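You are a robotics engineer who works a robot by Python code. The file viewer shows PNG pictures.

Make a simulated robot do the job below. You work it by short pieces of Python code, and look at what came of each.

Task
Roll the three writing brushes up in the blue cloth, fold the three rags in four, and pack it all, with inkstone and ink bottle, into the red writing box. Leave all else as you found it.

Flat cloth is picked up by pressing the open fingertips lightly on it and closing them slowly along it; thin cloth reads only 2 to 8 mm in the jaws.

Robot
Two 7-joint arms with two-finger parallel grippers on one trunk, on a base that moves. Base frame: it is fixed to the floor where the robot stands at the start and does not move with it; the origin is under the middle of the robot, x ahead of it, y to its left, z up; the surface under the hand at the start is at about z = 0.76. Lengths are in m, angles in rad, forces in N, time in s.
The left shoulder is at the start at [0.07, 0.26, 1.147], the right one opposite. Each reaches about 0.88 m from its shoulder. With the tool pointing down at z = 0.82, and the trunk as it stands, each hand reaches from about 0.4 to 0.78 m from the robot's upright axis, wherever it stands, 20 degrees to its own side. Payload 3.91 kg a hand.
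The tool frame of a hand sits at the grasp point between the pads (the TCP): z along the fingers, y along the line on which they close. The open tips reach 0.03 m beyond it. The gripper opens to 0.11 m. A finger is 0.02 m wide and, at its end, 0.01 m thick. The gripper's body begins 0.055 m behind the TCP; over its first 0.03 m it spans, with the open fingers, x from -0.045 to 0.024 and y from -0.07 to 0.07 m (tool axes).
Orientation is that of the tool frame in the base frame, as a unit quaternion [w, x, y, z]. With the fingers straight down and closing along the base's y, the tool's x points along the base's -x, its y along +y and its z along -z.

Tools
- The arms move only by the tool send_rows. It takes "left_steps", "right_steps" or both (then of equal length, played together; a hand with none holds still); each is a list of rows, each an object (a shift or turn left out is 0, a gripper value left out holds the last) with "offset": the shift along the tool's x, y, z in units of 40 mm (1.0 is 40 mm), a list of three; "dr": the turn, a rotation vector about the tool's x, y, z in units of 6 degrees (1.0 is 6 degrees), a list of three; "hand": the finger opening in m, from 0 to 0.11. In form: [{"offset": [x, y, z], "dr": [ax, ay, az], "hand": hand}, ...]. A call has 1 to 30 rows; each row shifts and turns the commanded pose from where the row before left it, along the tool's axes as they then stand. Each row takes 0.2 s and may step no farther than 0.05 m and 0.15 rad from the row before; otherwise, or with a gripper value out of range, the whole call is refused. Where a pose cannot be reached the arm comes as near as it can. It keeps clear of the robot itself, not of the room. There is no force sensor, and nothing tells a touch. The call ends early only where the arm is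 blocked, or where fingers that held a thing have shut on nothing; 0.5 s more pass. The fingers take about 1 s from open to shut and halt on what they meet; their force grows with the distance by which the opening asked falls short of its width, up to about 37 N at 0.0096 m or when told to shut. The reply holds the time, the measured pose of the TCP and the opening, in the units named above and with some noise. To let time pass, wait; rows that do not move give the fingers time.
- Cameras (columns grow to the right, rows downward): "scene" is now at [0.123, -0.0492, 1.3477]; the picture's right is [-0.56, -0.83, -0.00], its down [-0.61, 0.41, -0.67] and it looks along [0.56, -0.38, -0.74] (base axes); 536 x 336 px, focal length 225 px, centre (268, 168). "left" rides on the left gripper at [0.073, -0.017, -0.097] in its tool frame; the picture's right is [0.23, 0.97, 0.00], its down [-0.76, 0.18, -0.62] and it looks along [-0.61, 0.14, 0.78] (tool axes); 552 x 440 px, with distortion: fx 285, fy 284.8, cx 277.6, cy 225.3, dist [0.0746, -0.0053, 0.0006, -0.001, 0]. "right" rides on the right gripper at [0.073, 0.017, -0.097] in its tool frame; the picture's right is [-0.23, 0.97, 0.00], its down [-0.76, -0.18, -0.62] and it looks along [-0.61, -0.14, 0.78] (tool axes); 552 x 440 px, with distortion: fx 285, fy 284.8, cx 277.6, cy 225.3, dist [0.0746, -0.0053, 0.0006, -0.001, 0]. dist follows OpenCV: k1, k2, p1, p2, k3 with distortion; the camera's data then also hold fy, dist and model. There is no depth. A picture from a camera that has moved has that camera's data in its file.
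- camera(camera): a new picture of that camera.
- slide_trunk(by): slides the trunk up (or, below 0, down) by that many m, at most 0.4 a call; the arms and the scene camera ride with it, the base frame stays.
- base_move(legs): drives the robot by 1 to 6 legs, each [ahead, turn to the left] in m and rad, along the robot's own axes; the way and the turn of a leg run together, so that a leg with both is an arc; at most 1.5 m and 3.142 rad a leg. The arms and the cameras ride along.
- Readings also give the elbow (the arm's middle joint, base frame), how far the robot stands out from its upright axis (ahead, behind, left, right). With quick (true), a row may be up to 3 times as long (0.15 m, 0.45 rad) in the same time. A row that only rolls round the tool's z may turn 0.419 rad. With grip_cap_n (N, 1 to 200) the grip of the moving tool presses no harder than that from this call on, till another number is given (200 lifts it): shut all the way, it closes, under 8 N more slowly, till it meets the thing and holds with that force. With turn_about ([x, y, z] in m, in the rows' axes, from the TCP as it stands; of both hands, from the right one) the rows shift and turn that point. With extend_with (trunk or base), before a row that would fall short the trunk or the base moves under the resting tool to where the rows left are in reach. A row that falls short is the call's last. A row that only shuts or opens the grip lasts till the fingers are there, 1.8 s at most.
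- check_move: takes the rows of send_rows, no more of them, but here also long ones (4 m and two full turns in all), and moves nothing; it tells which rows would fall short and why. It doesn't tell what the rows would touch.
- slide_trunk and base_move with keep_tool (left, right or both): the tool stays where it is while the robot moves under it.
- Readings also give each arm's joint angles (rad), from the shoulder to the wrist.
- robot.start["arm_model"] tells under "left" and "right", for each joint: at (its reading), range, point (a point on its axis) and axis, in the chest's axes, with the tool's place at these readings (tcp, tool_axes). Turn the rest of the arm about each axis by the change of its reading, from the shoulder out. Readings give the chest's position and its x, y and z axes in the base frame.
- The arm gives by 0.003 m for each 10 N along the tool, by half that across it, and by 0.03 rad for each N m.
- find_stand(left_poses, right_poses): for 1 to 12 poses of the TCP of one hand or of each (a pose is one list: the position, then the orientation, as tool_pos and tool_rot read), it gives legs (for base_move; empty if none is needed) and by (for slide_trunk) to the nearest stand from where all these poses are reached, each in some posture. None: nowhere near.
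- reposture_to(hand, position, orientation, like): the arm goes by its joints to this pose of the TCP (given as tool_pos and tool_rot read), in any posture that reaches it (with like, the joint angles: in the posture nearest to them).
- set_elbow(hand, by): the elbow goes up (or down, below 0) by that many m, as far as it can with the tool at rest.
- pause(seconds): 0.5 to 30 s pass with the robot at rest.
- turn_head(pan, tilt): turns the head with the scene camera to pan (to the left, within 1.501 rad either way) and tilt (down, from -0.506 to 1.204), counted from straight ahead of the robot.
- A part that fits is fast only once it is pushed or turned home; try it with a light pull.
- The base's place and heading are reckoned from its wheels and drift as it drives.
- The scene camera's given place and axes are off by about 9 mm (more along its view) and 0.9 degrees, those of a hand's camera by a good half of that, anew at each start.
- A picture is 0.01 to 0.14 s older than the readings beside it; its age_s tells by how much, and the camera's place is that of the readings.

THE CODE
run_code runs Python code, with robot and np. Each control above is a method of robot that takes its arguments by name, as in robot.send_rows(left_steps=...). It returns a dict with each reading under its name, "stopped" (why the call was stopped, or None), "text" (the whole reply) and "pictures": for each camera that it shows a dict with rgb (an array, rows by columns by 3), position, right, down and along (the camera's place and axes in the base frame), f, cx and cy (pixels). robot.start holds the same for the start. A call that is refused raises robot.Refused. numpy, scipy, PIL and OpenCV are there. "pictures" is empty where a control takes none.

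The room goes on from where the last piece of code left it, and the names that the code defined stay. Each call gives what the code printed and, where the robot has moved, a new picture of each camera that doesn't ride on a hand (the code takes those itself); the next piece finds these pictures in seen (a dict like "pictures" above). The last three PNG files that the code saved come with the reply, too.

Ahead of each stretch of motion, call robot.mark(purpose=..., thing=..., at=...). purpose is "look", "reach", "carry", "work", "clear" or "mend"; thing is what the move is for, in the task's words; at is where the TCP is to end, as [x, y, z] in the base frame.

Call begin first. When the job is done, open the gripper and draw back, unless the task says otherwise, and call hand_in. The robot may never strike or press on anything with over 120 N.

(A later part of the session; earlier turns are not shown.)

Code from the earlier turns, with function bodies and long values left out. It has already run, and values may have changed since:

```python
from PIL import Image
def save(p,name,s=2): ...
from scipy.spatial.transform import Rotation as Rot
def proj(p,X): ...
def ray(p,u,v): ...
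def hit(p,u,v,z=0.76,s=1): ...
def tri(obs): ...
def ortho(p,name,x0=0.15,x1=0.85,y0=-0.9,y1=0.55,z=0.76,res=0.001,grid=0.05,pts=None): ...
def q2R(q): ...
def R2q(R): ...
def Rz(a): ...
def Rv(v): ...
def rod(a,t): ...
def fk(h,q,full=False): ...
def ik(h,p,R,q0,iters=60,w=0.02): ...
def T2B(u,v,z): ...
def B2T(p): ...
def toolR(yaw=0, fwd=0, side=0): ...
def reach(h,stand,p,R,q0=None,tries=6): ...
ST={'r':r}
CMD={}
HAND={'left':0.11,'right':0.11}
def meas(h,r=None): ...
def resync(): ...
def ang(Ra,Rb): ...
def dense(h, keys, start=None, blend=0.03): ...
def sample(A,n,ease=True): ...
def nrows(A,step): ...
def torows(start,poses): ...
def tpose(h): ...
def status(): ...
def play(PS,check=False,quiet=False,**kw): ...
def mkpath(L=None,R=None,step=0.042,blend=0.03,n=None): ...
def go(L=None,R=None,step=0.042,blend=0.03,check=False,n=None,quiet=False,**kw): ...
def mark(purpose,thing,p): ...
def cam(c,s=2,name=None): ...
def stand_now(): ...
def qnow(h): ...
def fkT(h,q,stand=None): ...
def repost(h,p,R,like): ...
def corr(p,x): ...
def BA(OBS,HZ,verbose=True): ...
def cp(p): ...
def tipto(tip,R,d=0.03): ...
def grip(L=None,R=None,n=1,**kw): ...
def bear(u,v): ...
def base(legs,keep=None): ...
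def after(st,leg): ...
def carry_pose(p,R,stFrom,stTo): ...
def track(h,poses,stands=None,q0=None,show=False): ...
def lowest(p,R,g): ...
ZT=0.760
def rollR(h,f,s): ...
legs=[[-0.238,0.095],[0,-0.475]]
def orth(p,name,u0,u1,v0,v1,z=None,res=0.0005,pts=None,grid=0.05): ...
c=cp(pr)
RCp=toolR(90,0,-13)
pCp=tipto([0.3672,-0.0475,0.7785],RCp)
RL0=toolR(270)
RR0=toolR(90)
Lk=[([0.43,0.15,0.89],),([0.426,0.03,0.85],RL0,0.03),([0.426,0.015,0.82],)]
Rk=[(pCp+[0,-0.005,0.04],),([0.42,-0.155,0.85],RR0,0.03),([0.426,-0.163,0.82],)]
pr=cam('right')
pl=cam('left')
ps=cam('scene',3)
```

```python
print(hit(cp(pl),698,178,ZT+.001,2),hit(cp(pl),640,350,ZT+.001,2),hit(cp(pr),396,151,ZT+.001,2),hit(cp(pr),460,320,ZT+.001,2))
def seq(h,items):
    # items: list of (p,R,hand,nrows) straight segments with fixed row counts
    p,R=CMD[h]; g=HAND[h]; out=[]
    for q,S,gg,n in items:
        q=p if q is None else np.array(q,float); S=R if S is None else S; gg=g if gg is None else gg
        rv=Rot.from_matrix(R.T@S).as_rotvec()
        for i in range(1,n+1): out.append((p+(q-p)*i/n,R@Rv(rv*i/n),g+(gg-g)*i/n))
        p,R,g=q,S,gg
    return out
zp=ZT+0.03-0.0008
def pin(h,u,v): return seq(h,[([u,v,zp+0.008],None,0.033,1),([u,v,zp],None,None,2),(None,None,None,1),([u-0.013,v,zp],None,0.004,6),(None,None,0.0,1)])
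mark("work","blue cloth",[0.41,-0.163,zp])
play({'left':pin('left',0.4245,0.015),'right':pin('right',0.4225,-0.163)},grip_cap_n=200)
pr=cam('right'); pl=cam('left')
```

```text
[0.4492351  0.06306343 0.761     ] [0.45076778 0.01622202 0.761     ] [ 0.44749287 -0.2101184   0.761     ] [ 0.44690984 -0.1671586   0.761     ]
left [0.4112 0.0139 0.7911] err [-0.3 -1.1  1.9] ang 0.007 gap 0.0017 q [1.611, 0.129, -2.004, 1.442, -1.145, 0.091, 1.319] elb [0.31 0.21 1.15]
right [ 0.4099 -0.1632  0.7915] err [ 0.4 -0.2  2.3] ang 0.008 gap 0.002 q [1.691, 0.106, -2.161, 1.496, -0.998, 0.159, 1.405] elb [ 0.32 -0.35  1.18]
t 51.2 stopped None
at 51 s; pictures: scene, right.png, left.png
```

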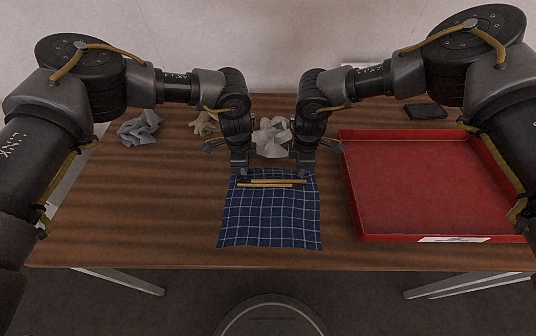

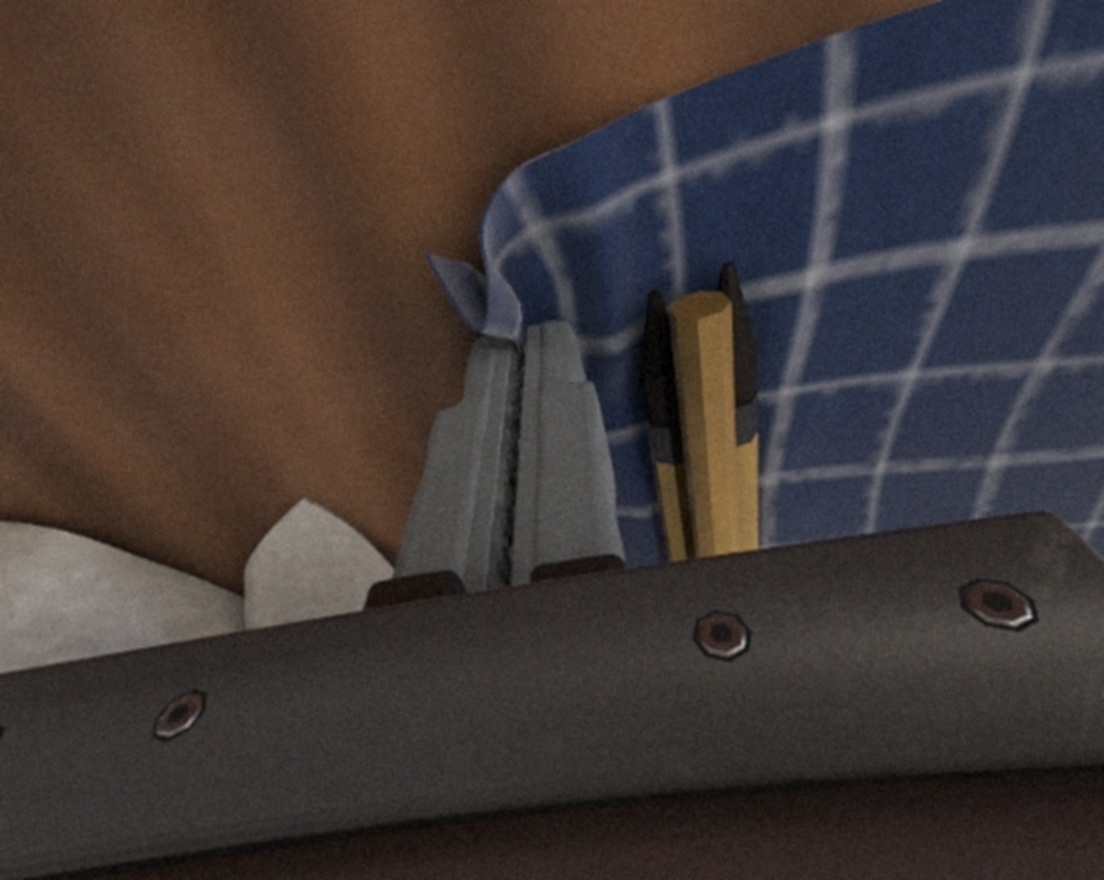

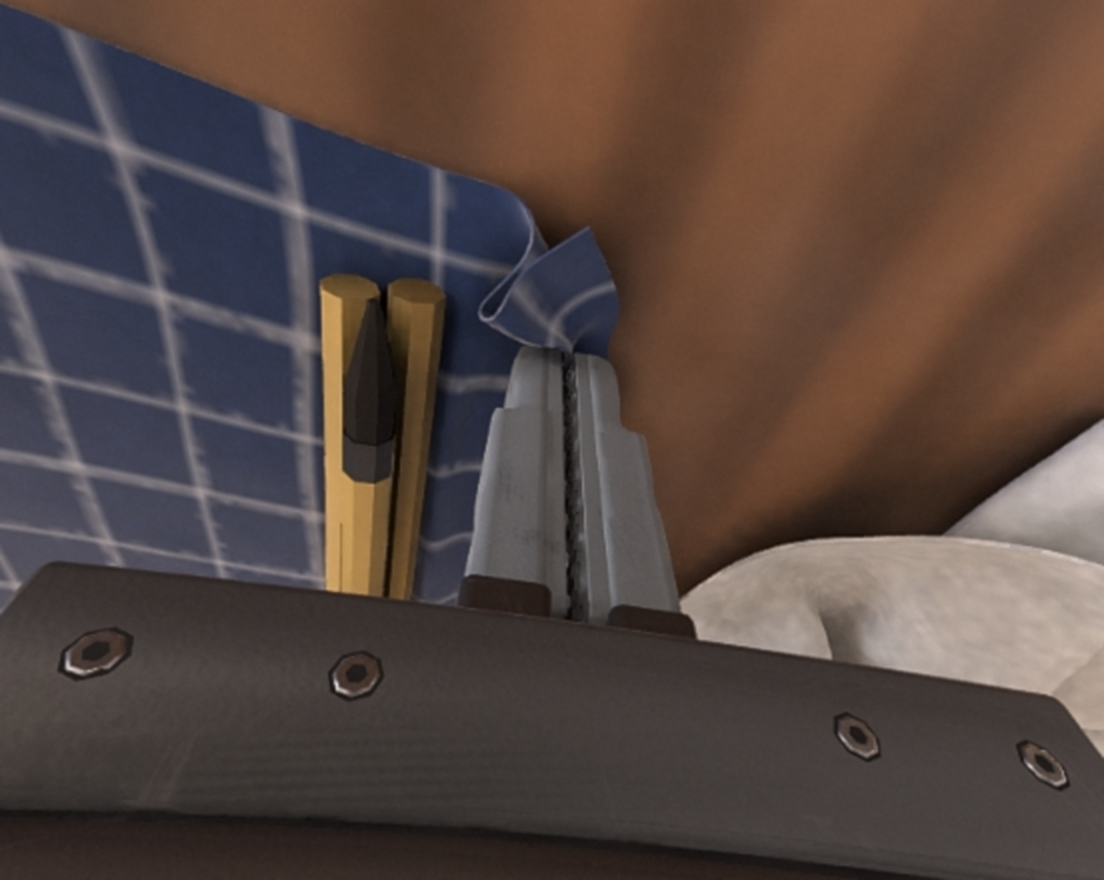

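```python
def both(items,vL,vR,s=0,d=0.03):
    # items: (u,z,fwd,hand,n[,side]) for the tip point
    PS={}
    for h,v in(('left',vL),('right',vR)):
        it=[]
        for x in items:
            u,z,f,g,n=x[:5]; R=rollR(h,f,x[5] if len(x)>5 else s); it.append((tipto([u,v,z],R,d),R,g,n))
        PS[h]=seq(h,it)
    return PS
mark("work","blue cloth",[0.33,-0.163,0.805])
PS=both([(0.409,0.774,5,None,1),(0.403,0.787,12,None,1),(0.394,0.796,19,None,1),(0.383,0.800,26,None,1),(0.371,0.799,33,None,1),(0.360,0.794,39,None,1),(0.351,0.786,45,None,2)],0.015,-0.163)
ck=play(PS,check=True)
if 'every row' in ck['text']:
    play(PS); pr=cam('right'); pl=cam('left'); ps=cam('scene',3)
```

```text
8 rows: left hand would fall short: row 7, 8 (row 7: the arm would meet the other arm; short by 0.007 m and 0.052 rad; another posture of the arm reaches the last pose; with extend_with the robot looks for a place from which the rows are in reach)
at 51 s; pictures: scene
```

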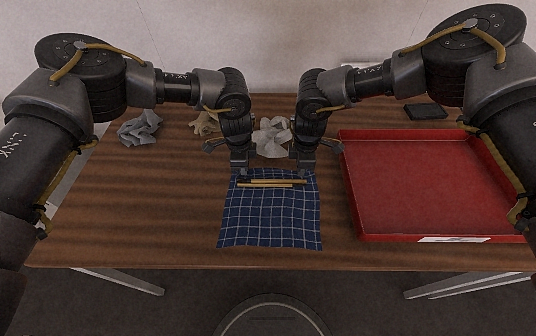

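```python
PS=both([(0.409,0.774,5,None,1,2),(0.403,0.787,12,None,1,5),(0.394,0.796,19,None,1,8),(0.383,0.800,26,None,1,11),(0.371,0.799,33,None,1,14),(0.360,0.794,39,None,1,16),(0.351,0.786,45,None,2,18)],0.015,-0.163)
ck=play(PS,check=True)
if 'every row' in ck['text']:
    play(PS); pr=cam('right'); pl=cam('left'); ps=cam('scene',3)
```

```text
8 rows: every row is in reach
left [0.3305 0.0235 0.8062] err [-0.4 -0.8  0. ] ang 0.004 gap 0.0017 q [1.393, 0.496, -2.037, 2.243, -0.555, -1.196, 1.026] elb [0.27 0.34 1.07]
right [ 0.3302 -0.1729  0.8061] err [-0.6 -0.6 -0.1] ang 0.007 gap 0.002 q [1.504, 0.428, -2.21, 2.255, -0.459, -1.211, 1.121] elb [ 0.29 -0.47  1.11]
t 53.6 stopped None
at 54 s; pictures: scene, right.png, left.png, scene.png
```

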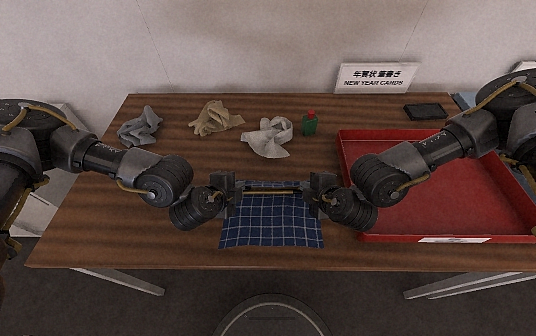

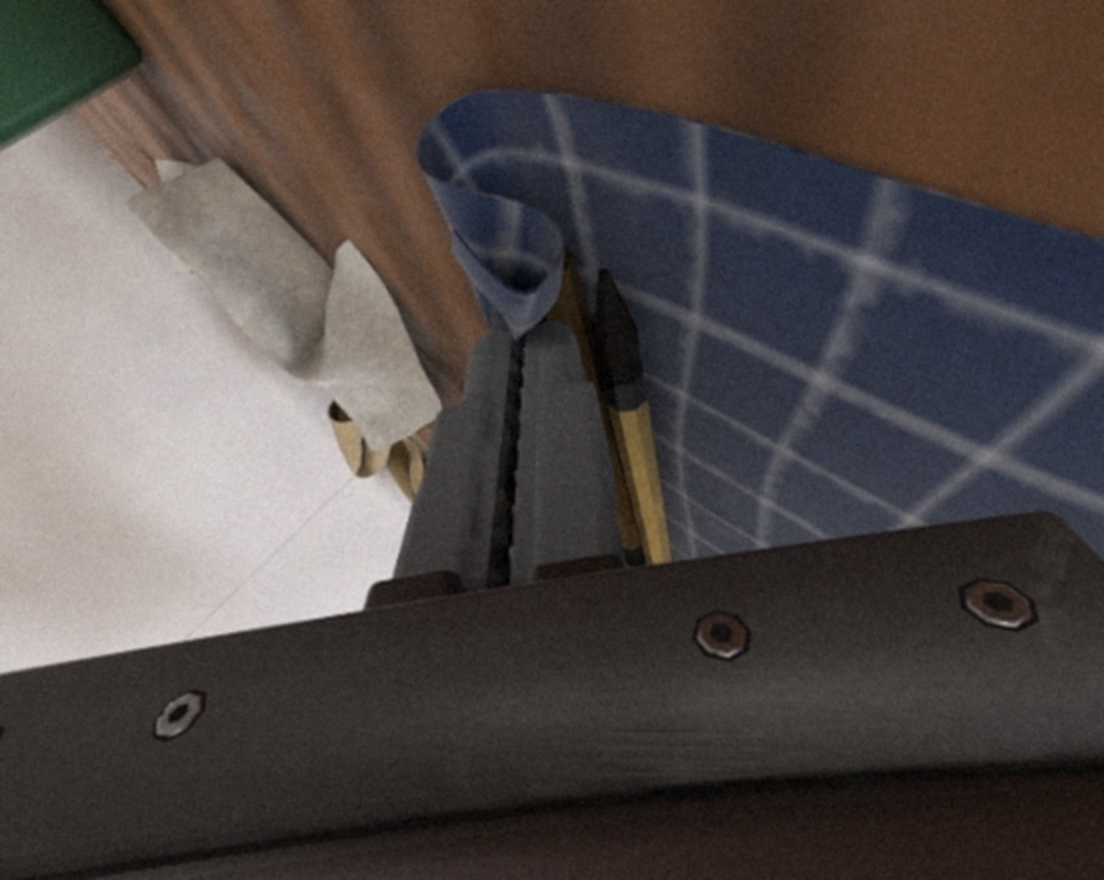

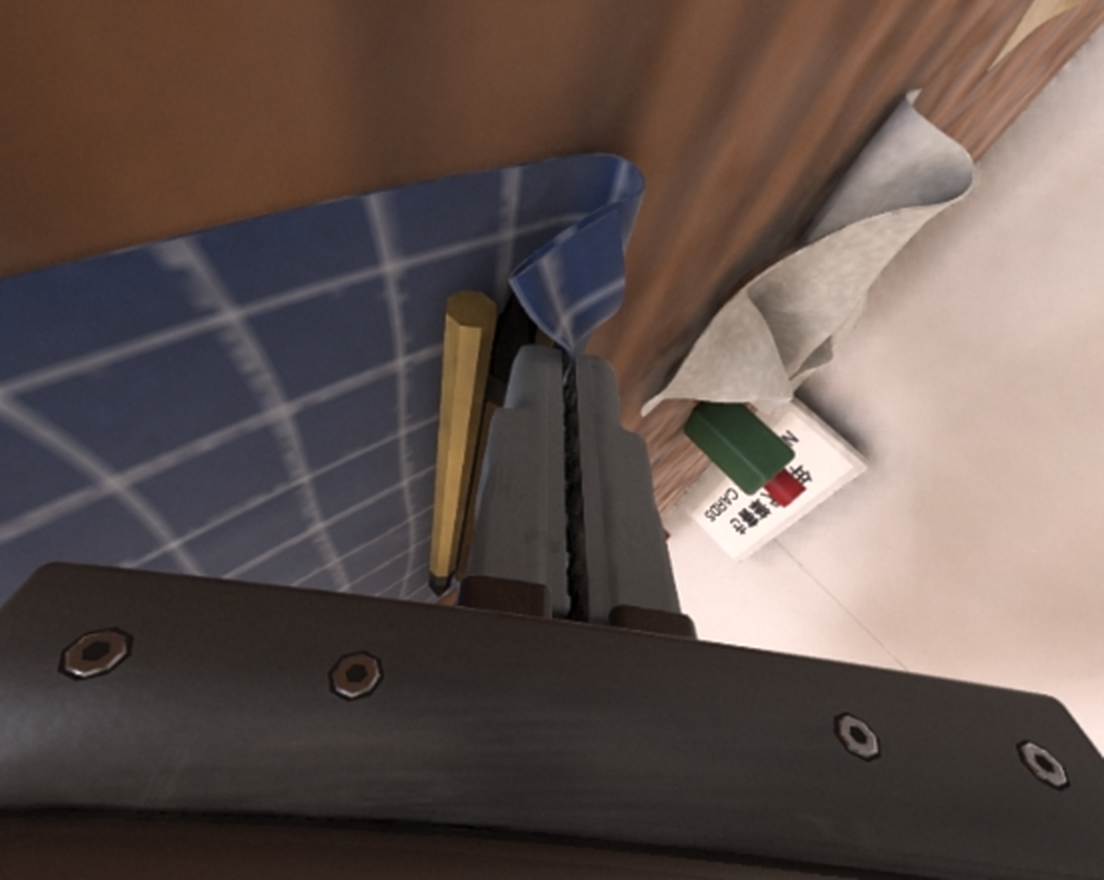

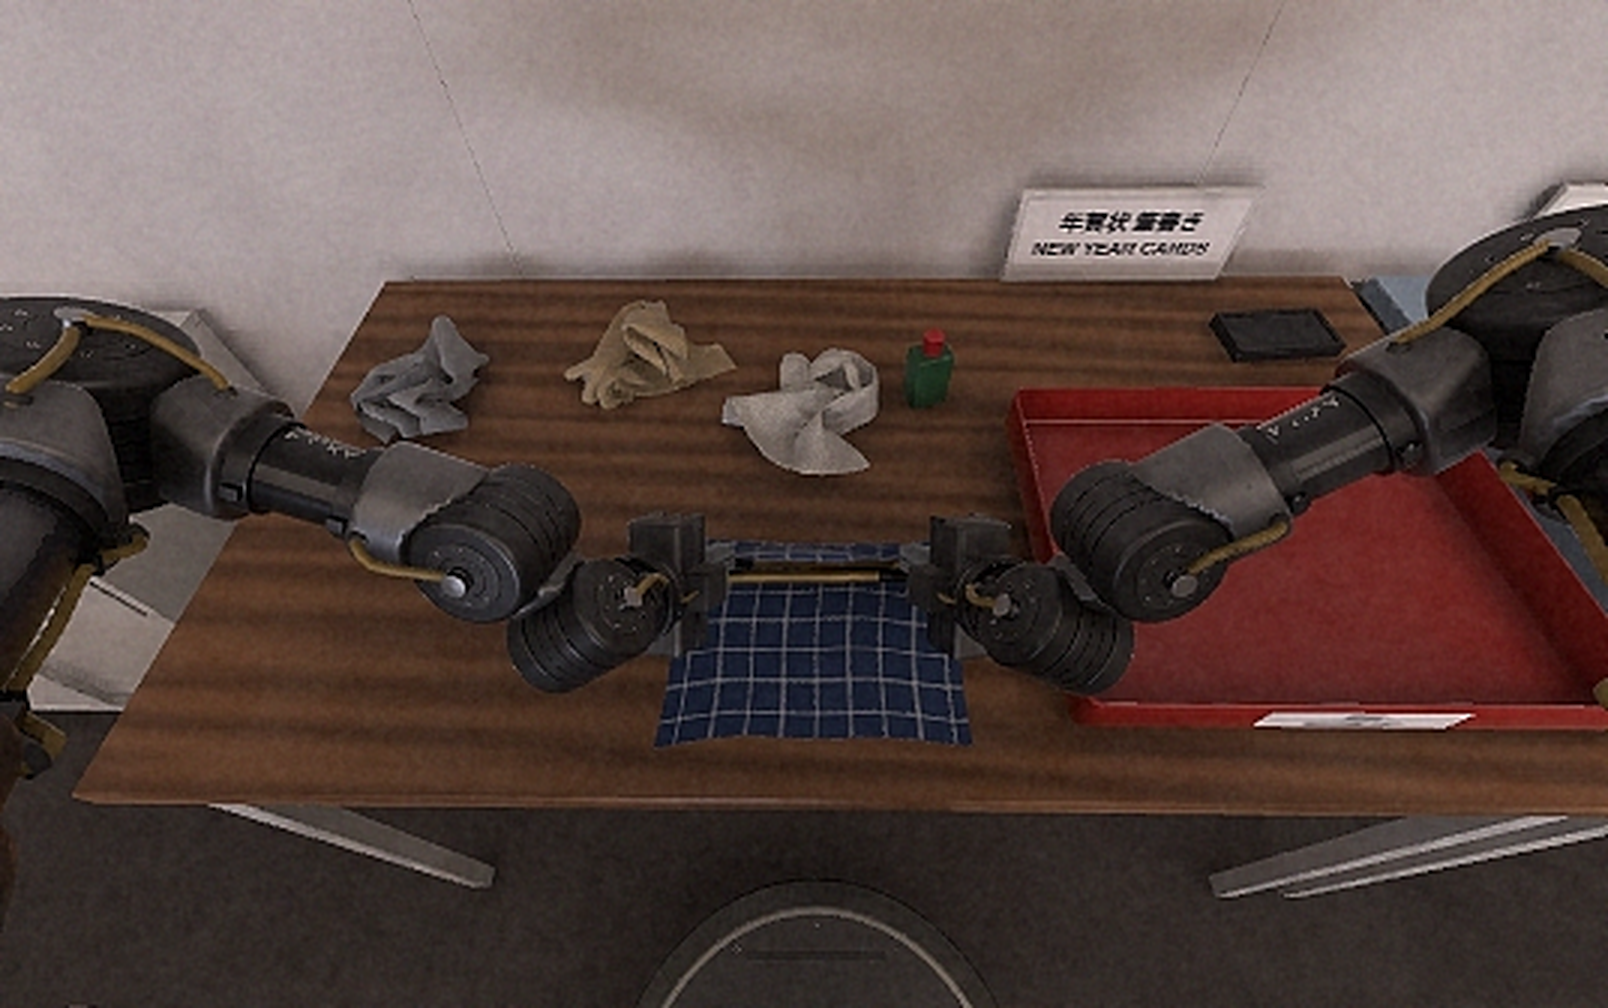

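```python
def crop(p,box,name,s=6):
    # box in native pixels
    im=Image.fromarray(p['rgb']).crop(box); im=im.resize((im.width*s,im.height*s),Image.BICUBIC)
    a=np.asarray(im).astype(float)/255; a=a**0.7; Image.fromarray((a*255).astype(np.uint8)).save(name)
print('L A butt',hit(cp(pl),471,308,0.7675,2),'fold',hit(cp(pl),635,165,0.766,2))
print('R A tip',hit(cp(pr),603,270,0.7675,2),'junction',hit(cp(pr),632,405,0.769,2),'fold',hit(cp(pr),430,120,0.766,2))
crop(ps,(215,165,335,255),'c1.png',9); crop(pr,(190,30,390,290),'c2.png',4); crop(pl,(180,60,380,310),'c3.png',4)
```

```text
L A butt [0.33573619 0.03447392 0.7675    ] fold [0.37996142 0.05556371 0.766     ]
R A tip [ 0.33846846 -0.18415962  0.7675    ] junction [ 0.33512502 -0.14011165  0.769     ] fold [ 0.3835711 -0.2051734  0.766    ]
at 54 s; pictures: c1.png, c2.png, c3.png
```

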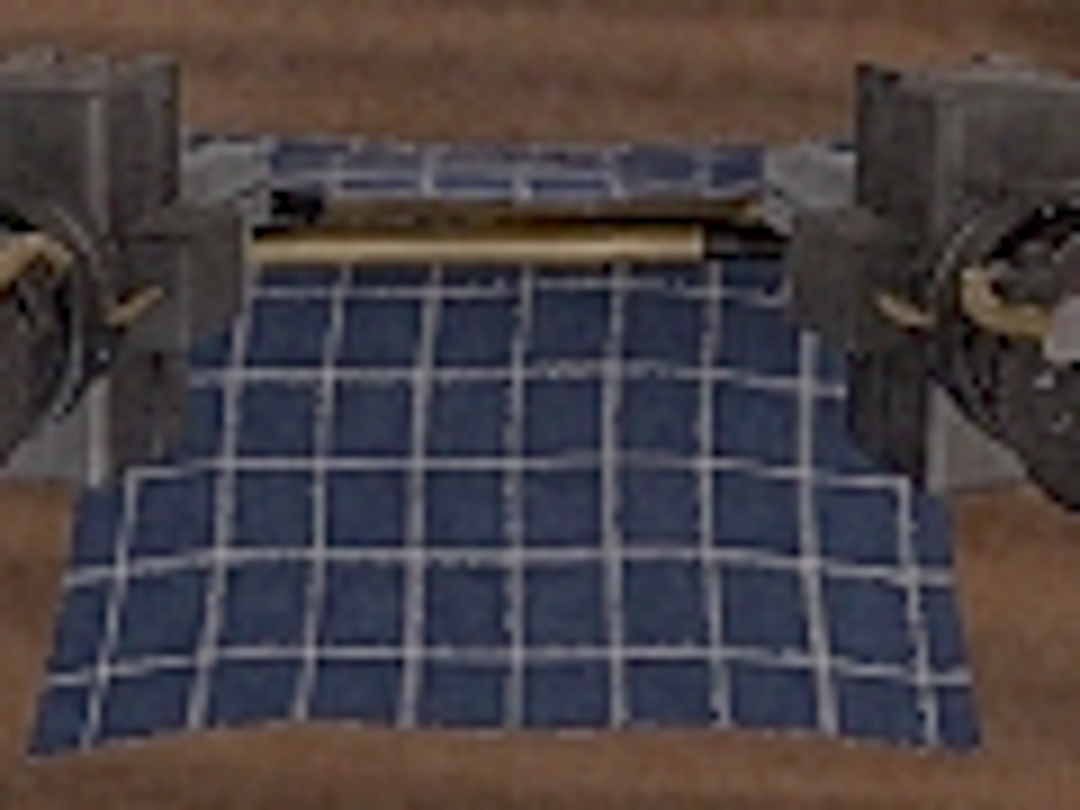

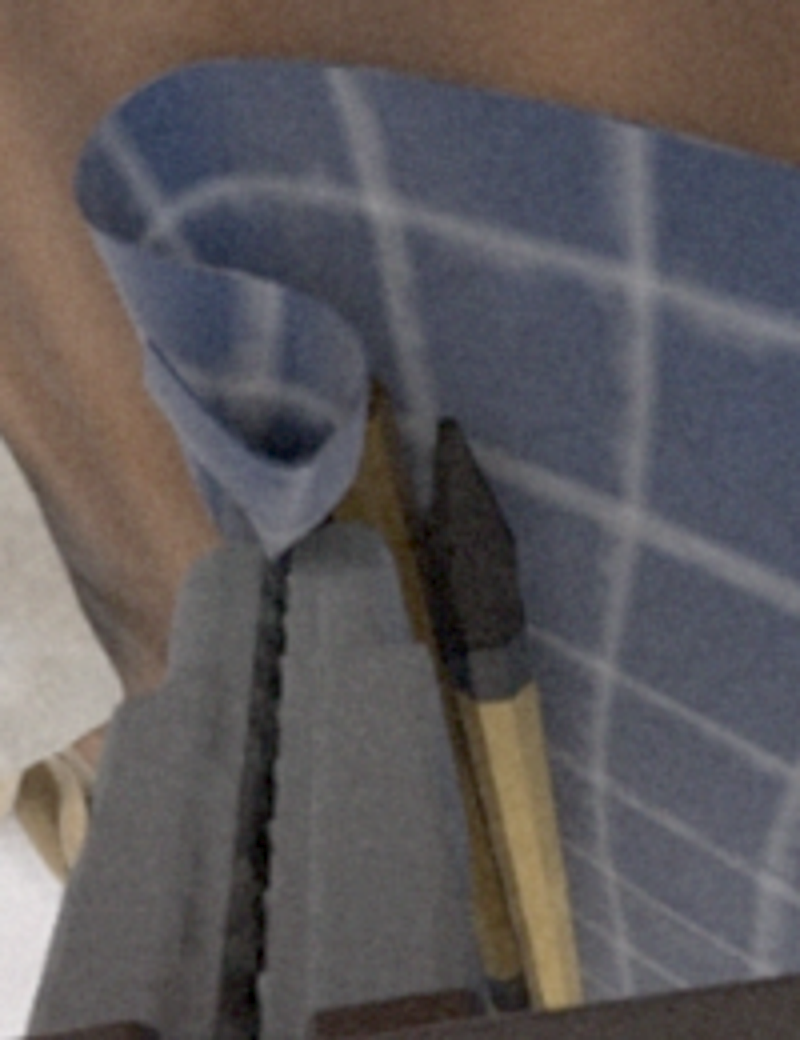

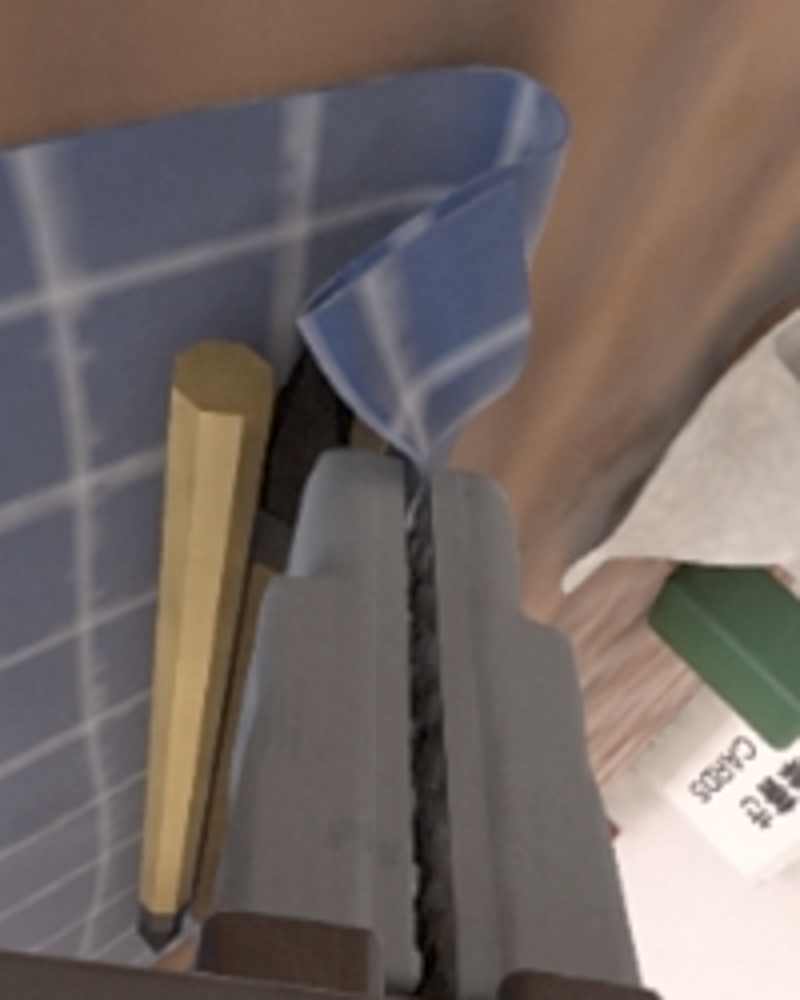

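```python
mark("work","blue cloth",[0.285,-0.17,0.795])
PS=both([(0.340,0.787,45,None,1),(0.328,0.787,45,None,1),(0.317,0.785,44,None,1),(0.308,0.781,42,None,1),(0.303,0.777,40,None,1)],0.015,-0.163,s=18)
ck=play(PS,check=True)
if 'every row' in ck['text']:
    play(PS); pr=cam('right'); pl=cam('left'); ps=cam('scene',0); crop(ps,(205,160,345,265),'c1.png',8)
```

```text
5 rows: every row is in reach
left [0.2839 0.023  0.7996] err [-0.8 -1.2  0.7] ang 0.004 gap 0.0017 q [1.517, 0.267, -2.196, 2.344, -0.977, -1.223, 1.745] elb [0.3  0.26 1.11]
right [ 0.2851 -0.1726  0.7991] err [ 0.4 -0.4  0.2] ang 0.003 gap 0.002 q [1.548, 0.197, -2.251, 2.351, -1.073, -1.236, 1.941] elb [ 0.31 -0.38  1.12]
t 55.5 stopped None
at 56 s; pictures: scene, right.png, left.png, c1.png
```

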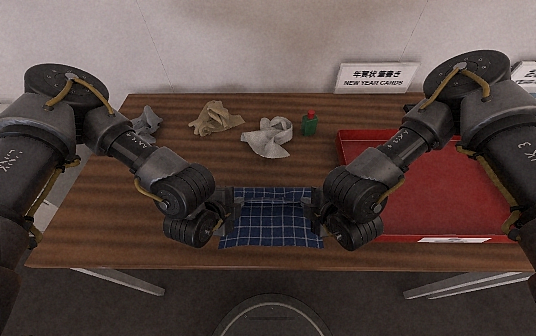

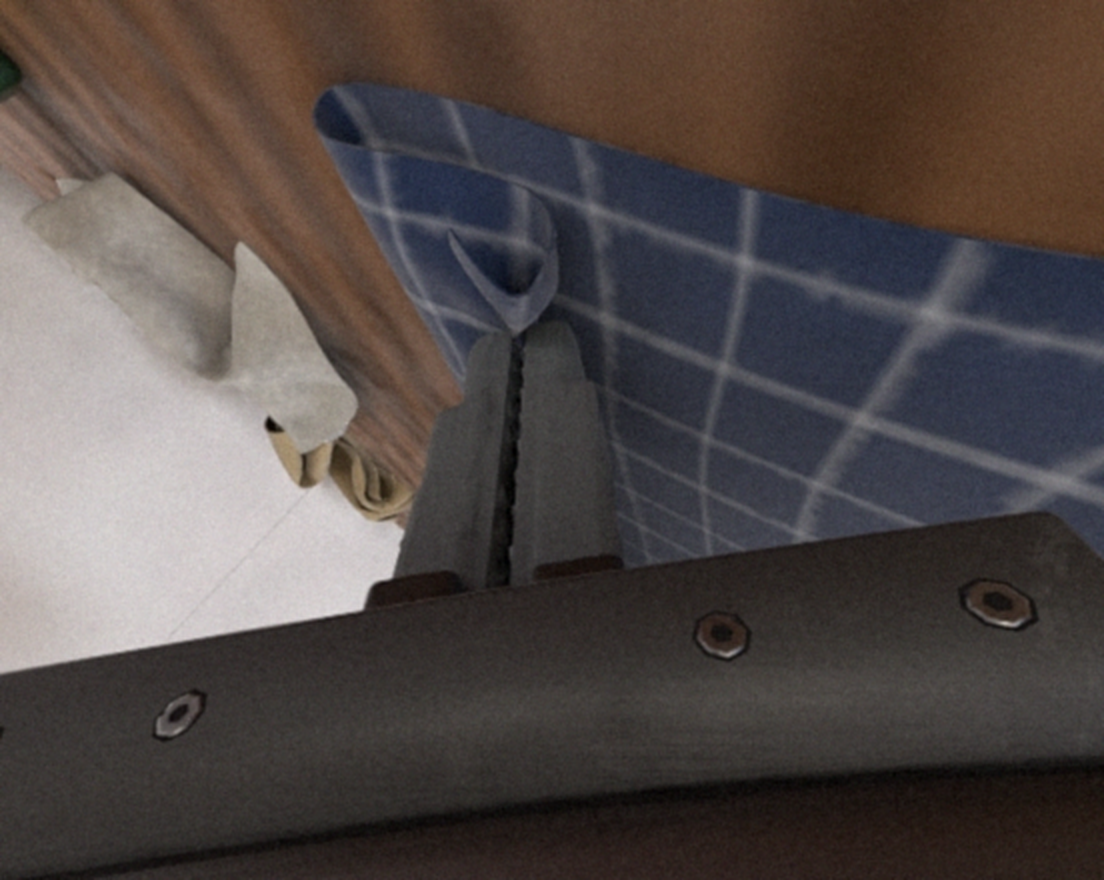

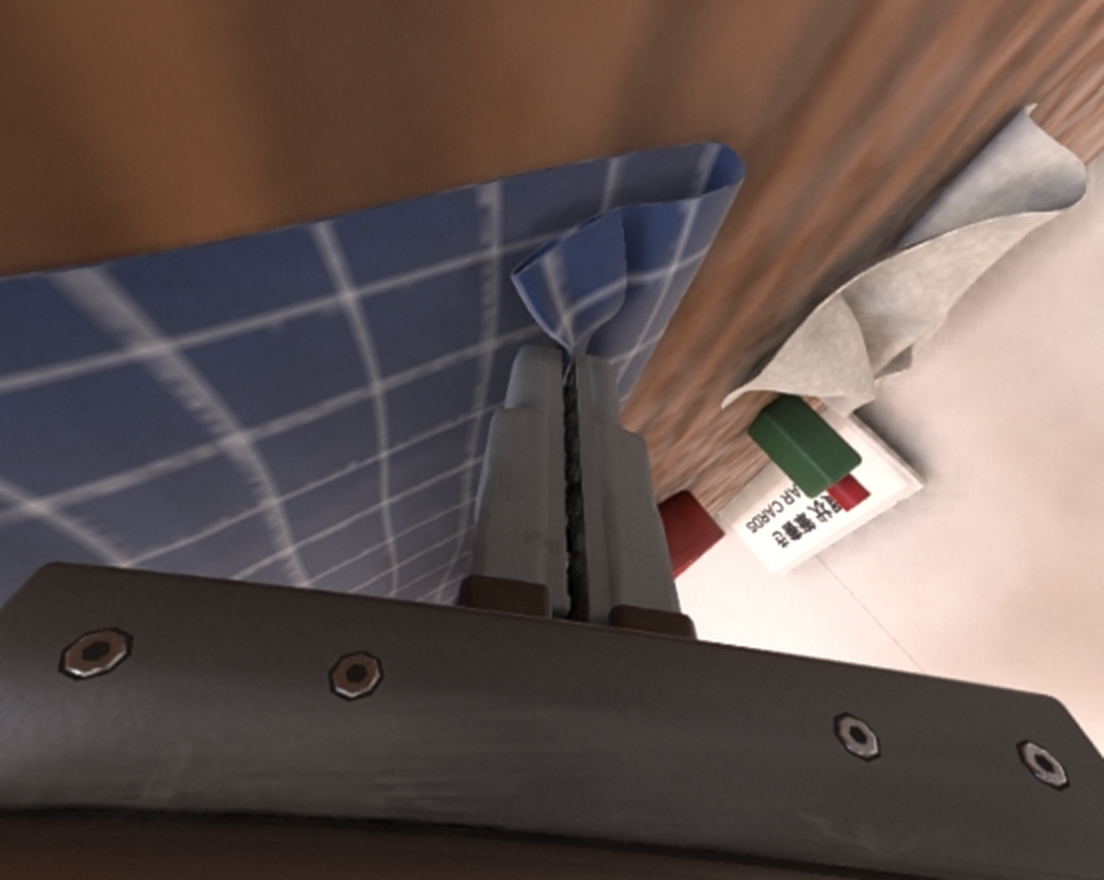

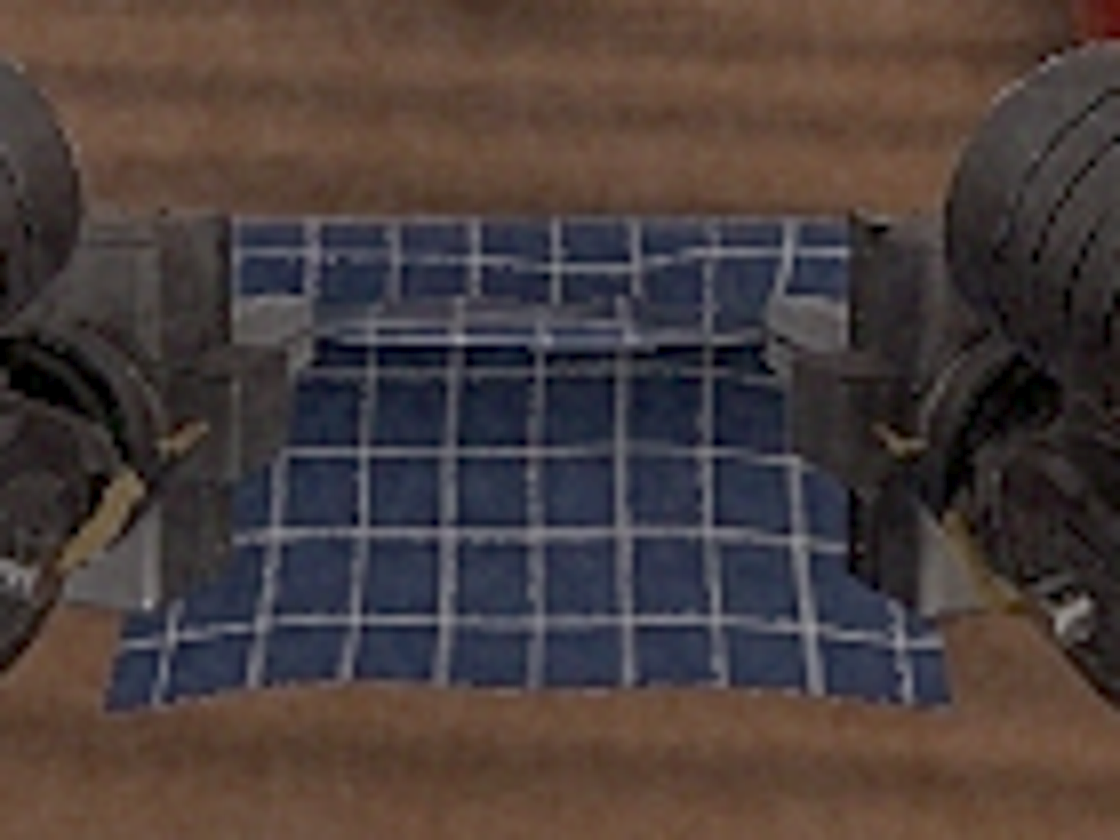

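```python
mark("clear","blue cloth",[0.25,-0.165,0.84])
PS=both([(0.302,0.779,40,0.014,2),(0.290,0.780,38,0.022,1),(0.277,0.786,31,0.028,1),(0.267,0.798,24,0.033,1),(0.260,0.808,17,0.033,1),(0.256,0.815,10,0.033,1)],0.015,-0.163,s=18)
ck=play(PS,check=True)
if 'every row' in ck['text']:
    play(PS); pr=cam('right'); pl=cam('left'); ps=cam('scene',0); crop(ps,(205,160,345,265),'c1.png',8)
```

```text
7 rows: every row is in reach
left [0.2502 0.0238 0.8429] err [-0.8 -0.5 -0.2] ang 0.005 gap 0.0327 q [1.724, 0.391, -2.046, 2.351, -0.897, -0.428, 1.765] elb [0.29 0.31 1.19]
right [ 0.2511 -0.1734  0.8431] err [ 0.  -1.1  0. ] ang 0.004 gap 0.033 q [1.702, 0.405, -2.014, 2.363, -0.941, -0.442, 1.796] elb [ 0.3  -0.46  1.18]
t 57.7 stopped None
at 58 s; pictures: scene, right.png, left.png, c1.png
```

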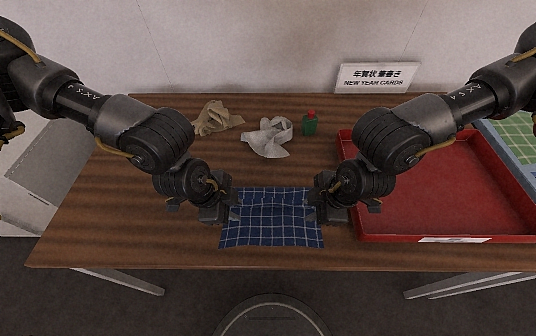

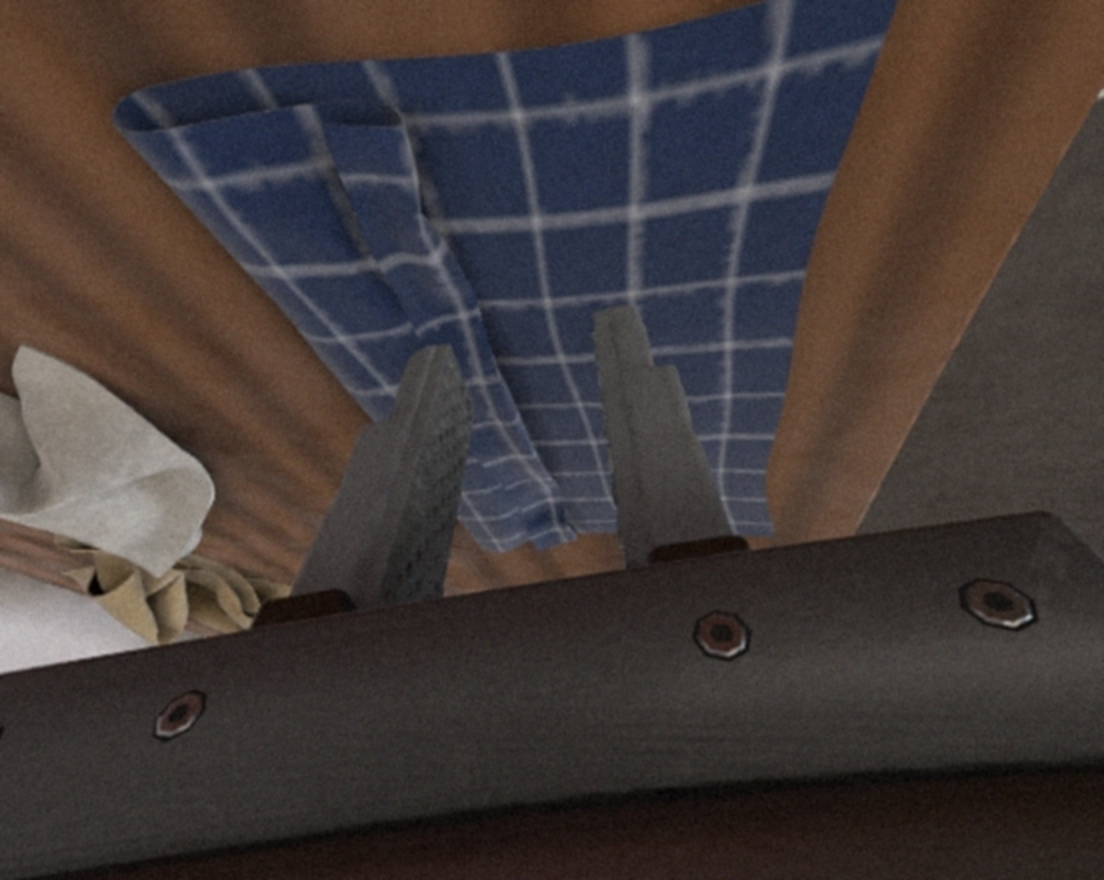

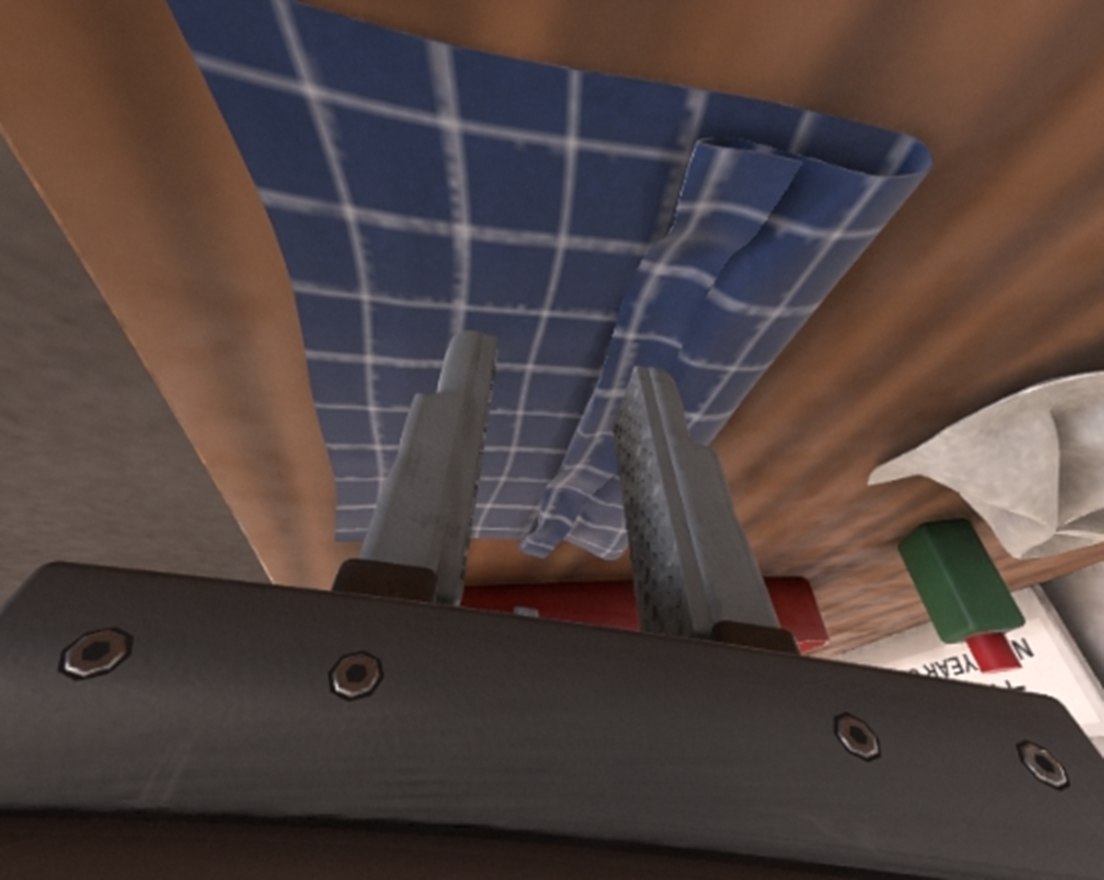

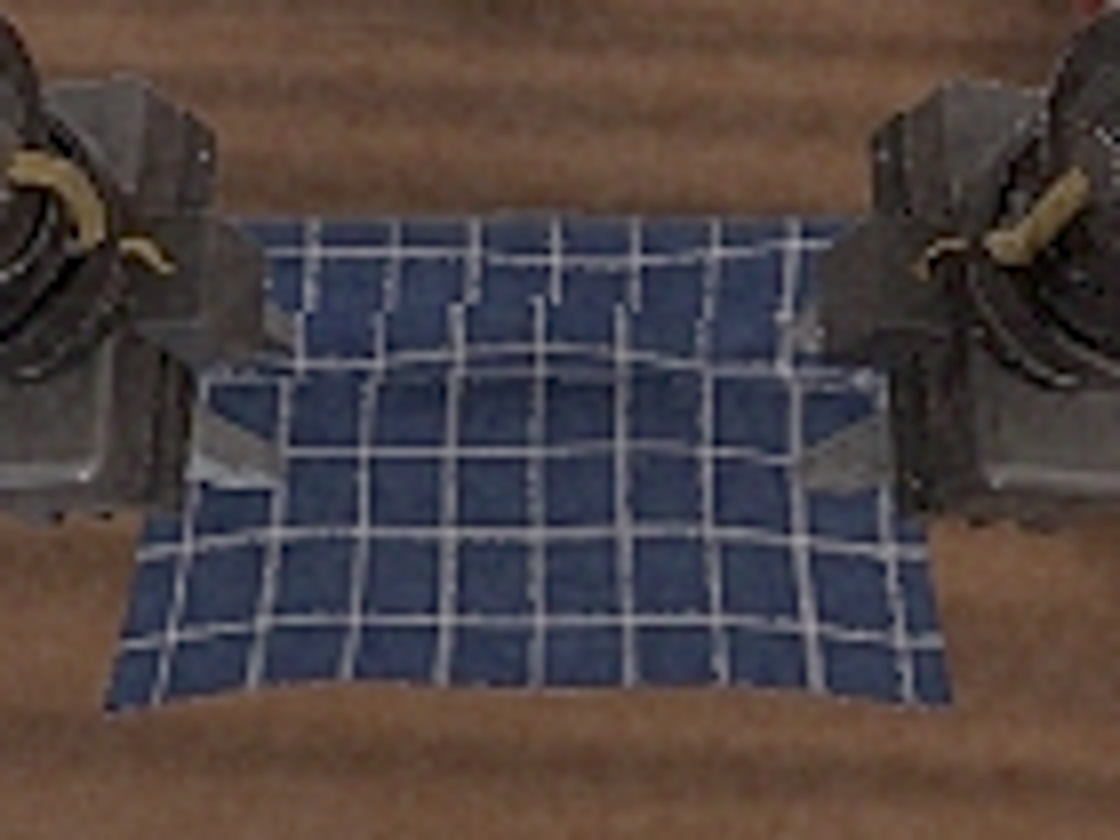

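```python
orth(pl,'o1.png',0.12,0.42,-0.24,0.10,z=ZT+0.001,res=0.0004,grid=0.02); orth(pr,'o2.png',0.12,0.42,-0.24,0.10,z=ZT+0.001,res=0.0004,grid=0.02); orth(ps,'o3.png',0.12,0.42,-0.24,0.10,z=ZT+0.012,res=0.0004,grid=0.02);
```

```text
at 58 s; pictures: o1.png, o2.png, o3.png
```

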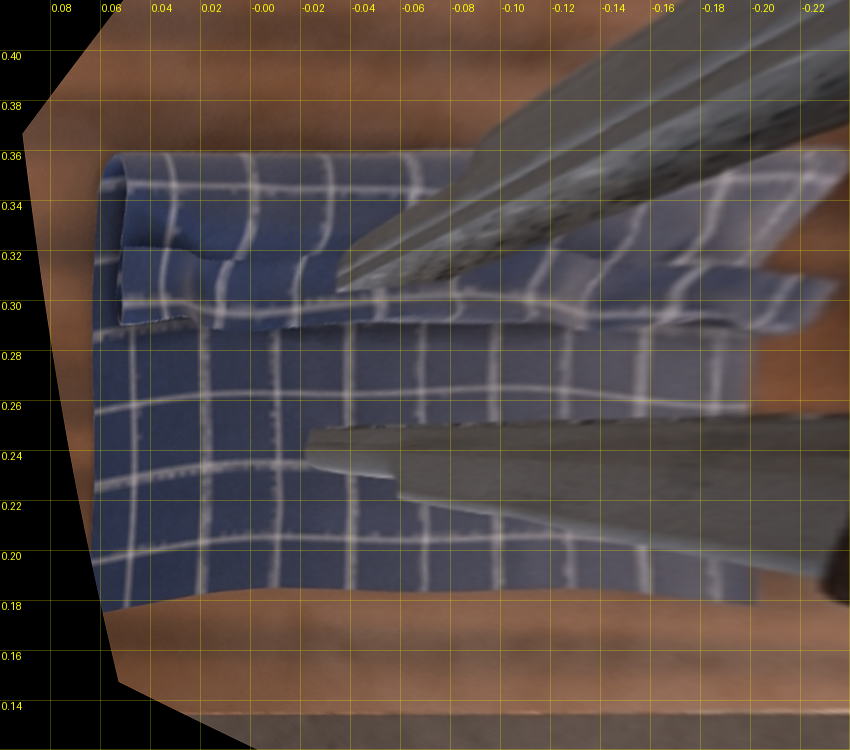

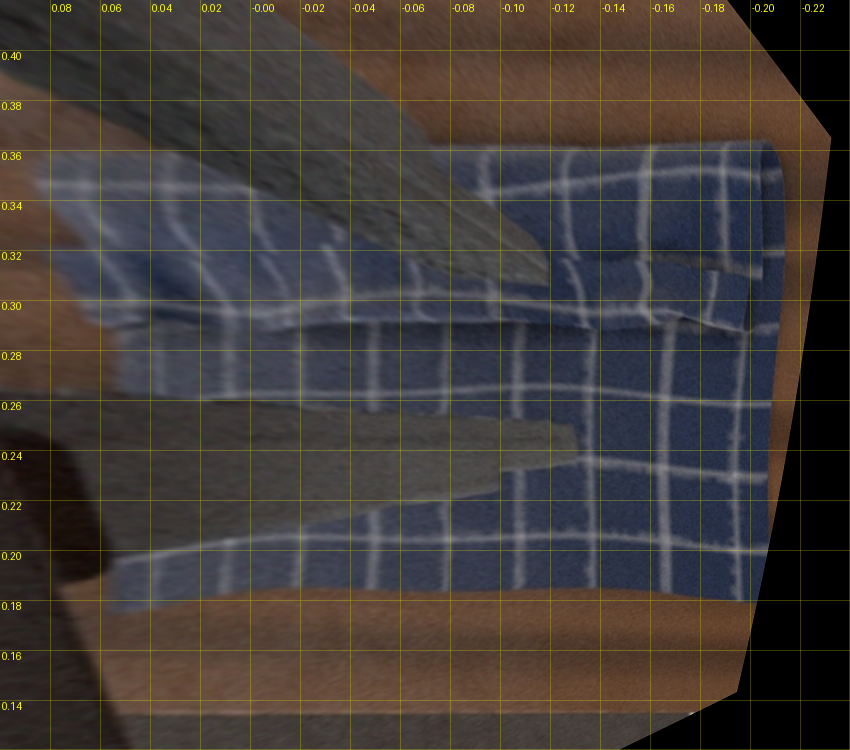

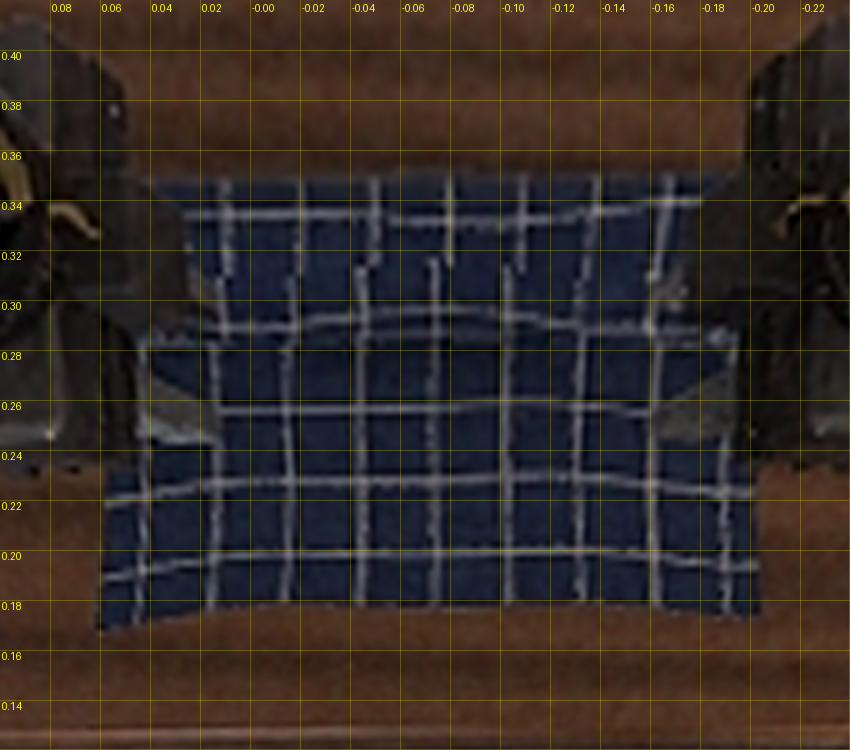

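```python
zt=ZT-0.0005
mark("reach","blue cloth",[0.19,-0.16,0.79])
PS=both([(0.235,0.805,8,0.03,1,13),(0.21,0.792,5,0.03,1,8),(0.193,0.778,3,0.03,1,4),(0.1885,0.766,3,0.03,1,0),(0.1885,zt,3,0.03,2,0),(0.1885,zt,3,0.03,1,0),(0.2015,zt,3,0.004,6,0),(0.2015,zt,3,0.0,1,0)],0.018,-0.160)
ck=play(PS,check=True)
if 'every row' in ck['text']:
    play(PS); pr=cam('right'); pl=cam('left'); ps=cam('scene',0); crop(ps,(205,160,345,265),'c1.png',8)
```

```text
14 rows: every row is in reach
left [0.1997 0.0171 0.791 ] err [-0.2 -0.9  1.5] ang 0.005 gap 0.0017 q [1.707, 0.035, -2.152, 2.285, -1.056, -0.3, 2.133] elb [0.31 0.17 1.18]
right [ 0.2005 -0.1604  0.7917] err [ 0.5 -0.4  2.2] ang 0.008 gap 0.0017 q [1.676, 0.04, -2.103, 2.283, -1.122, -0.3, 2.168] elb [ 0.32 -0.32  1.17]
t 61.2 stopped None
at 61 s; pictures: scene, right.png, left.png, c1.png
```

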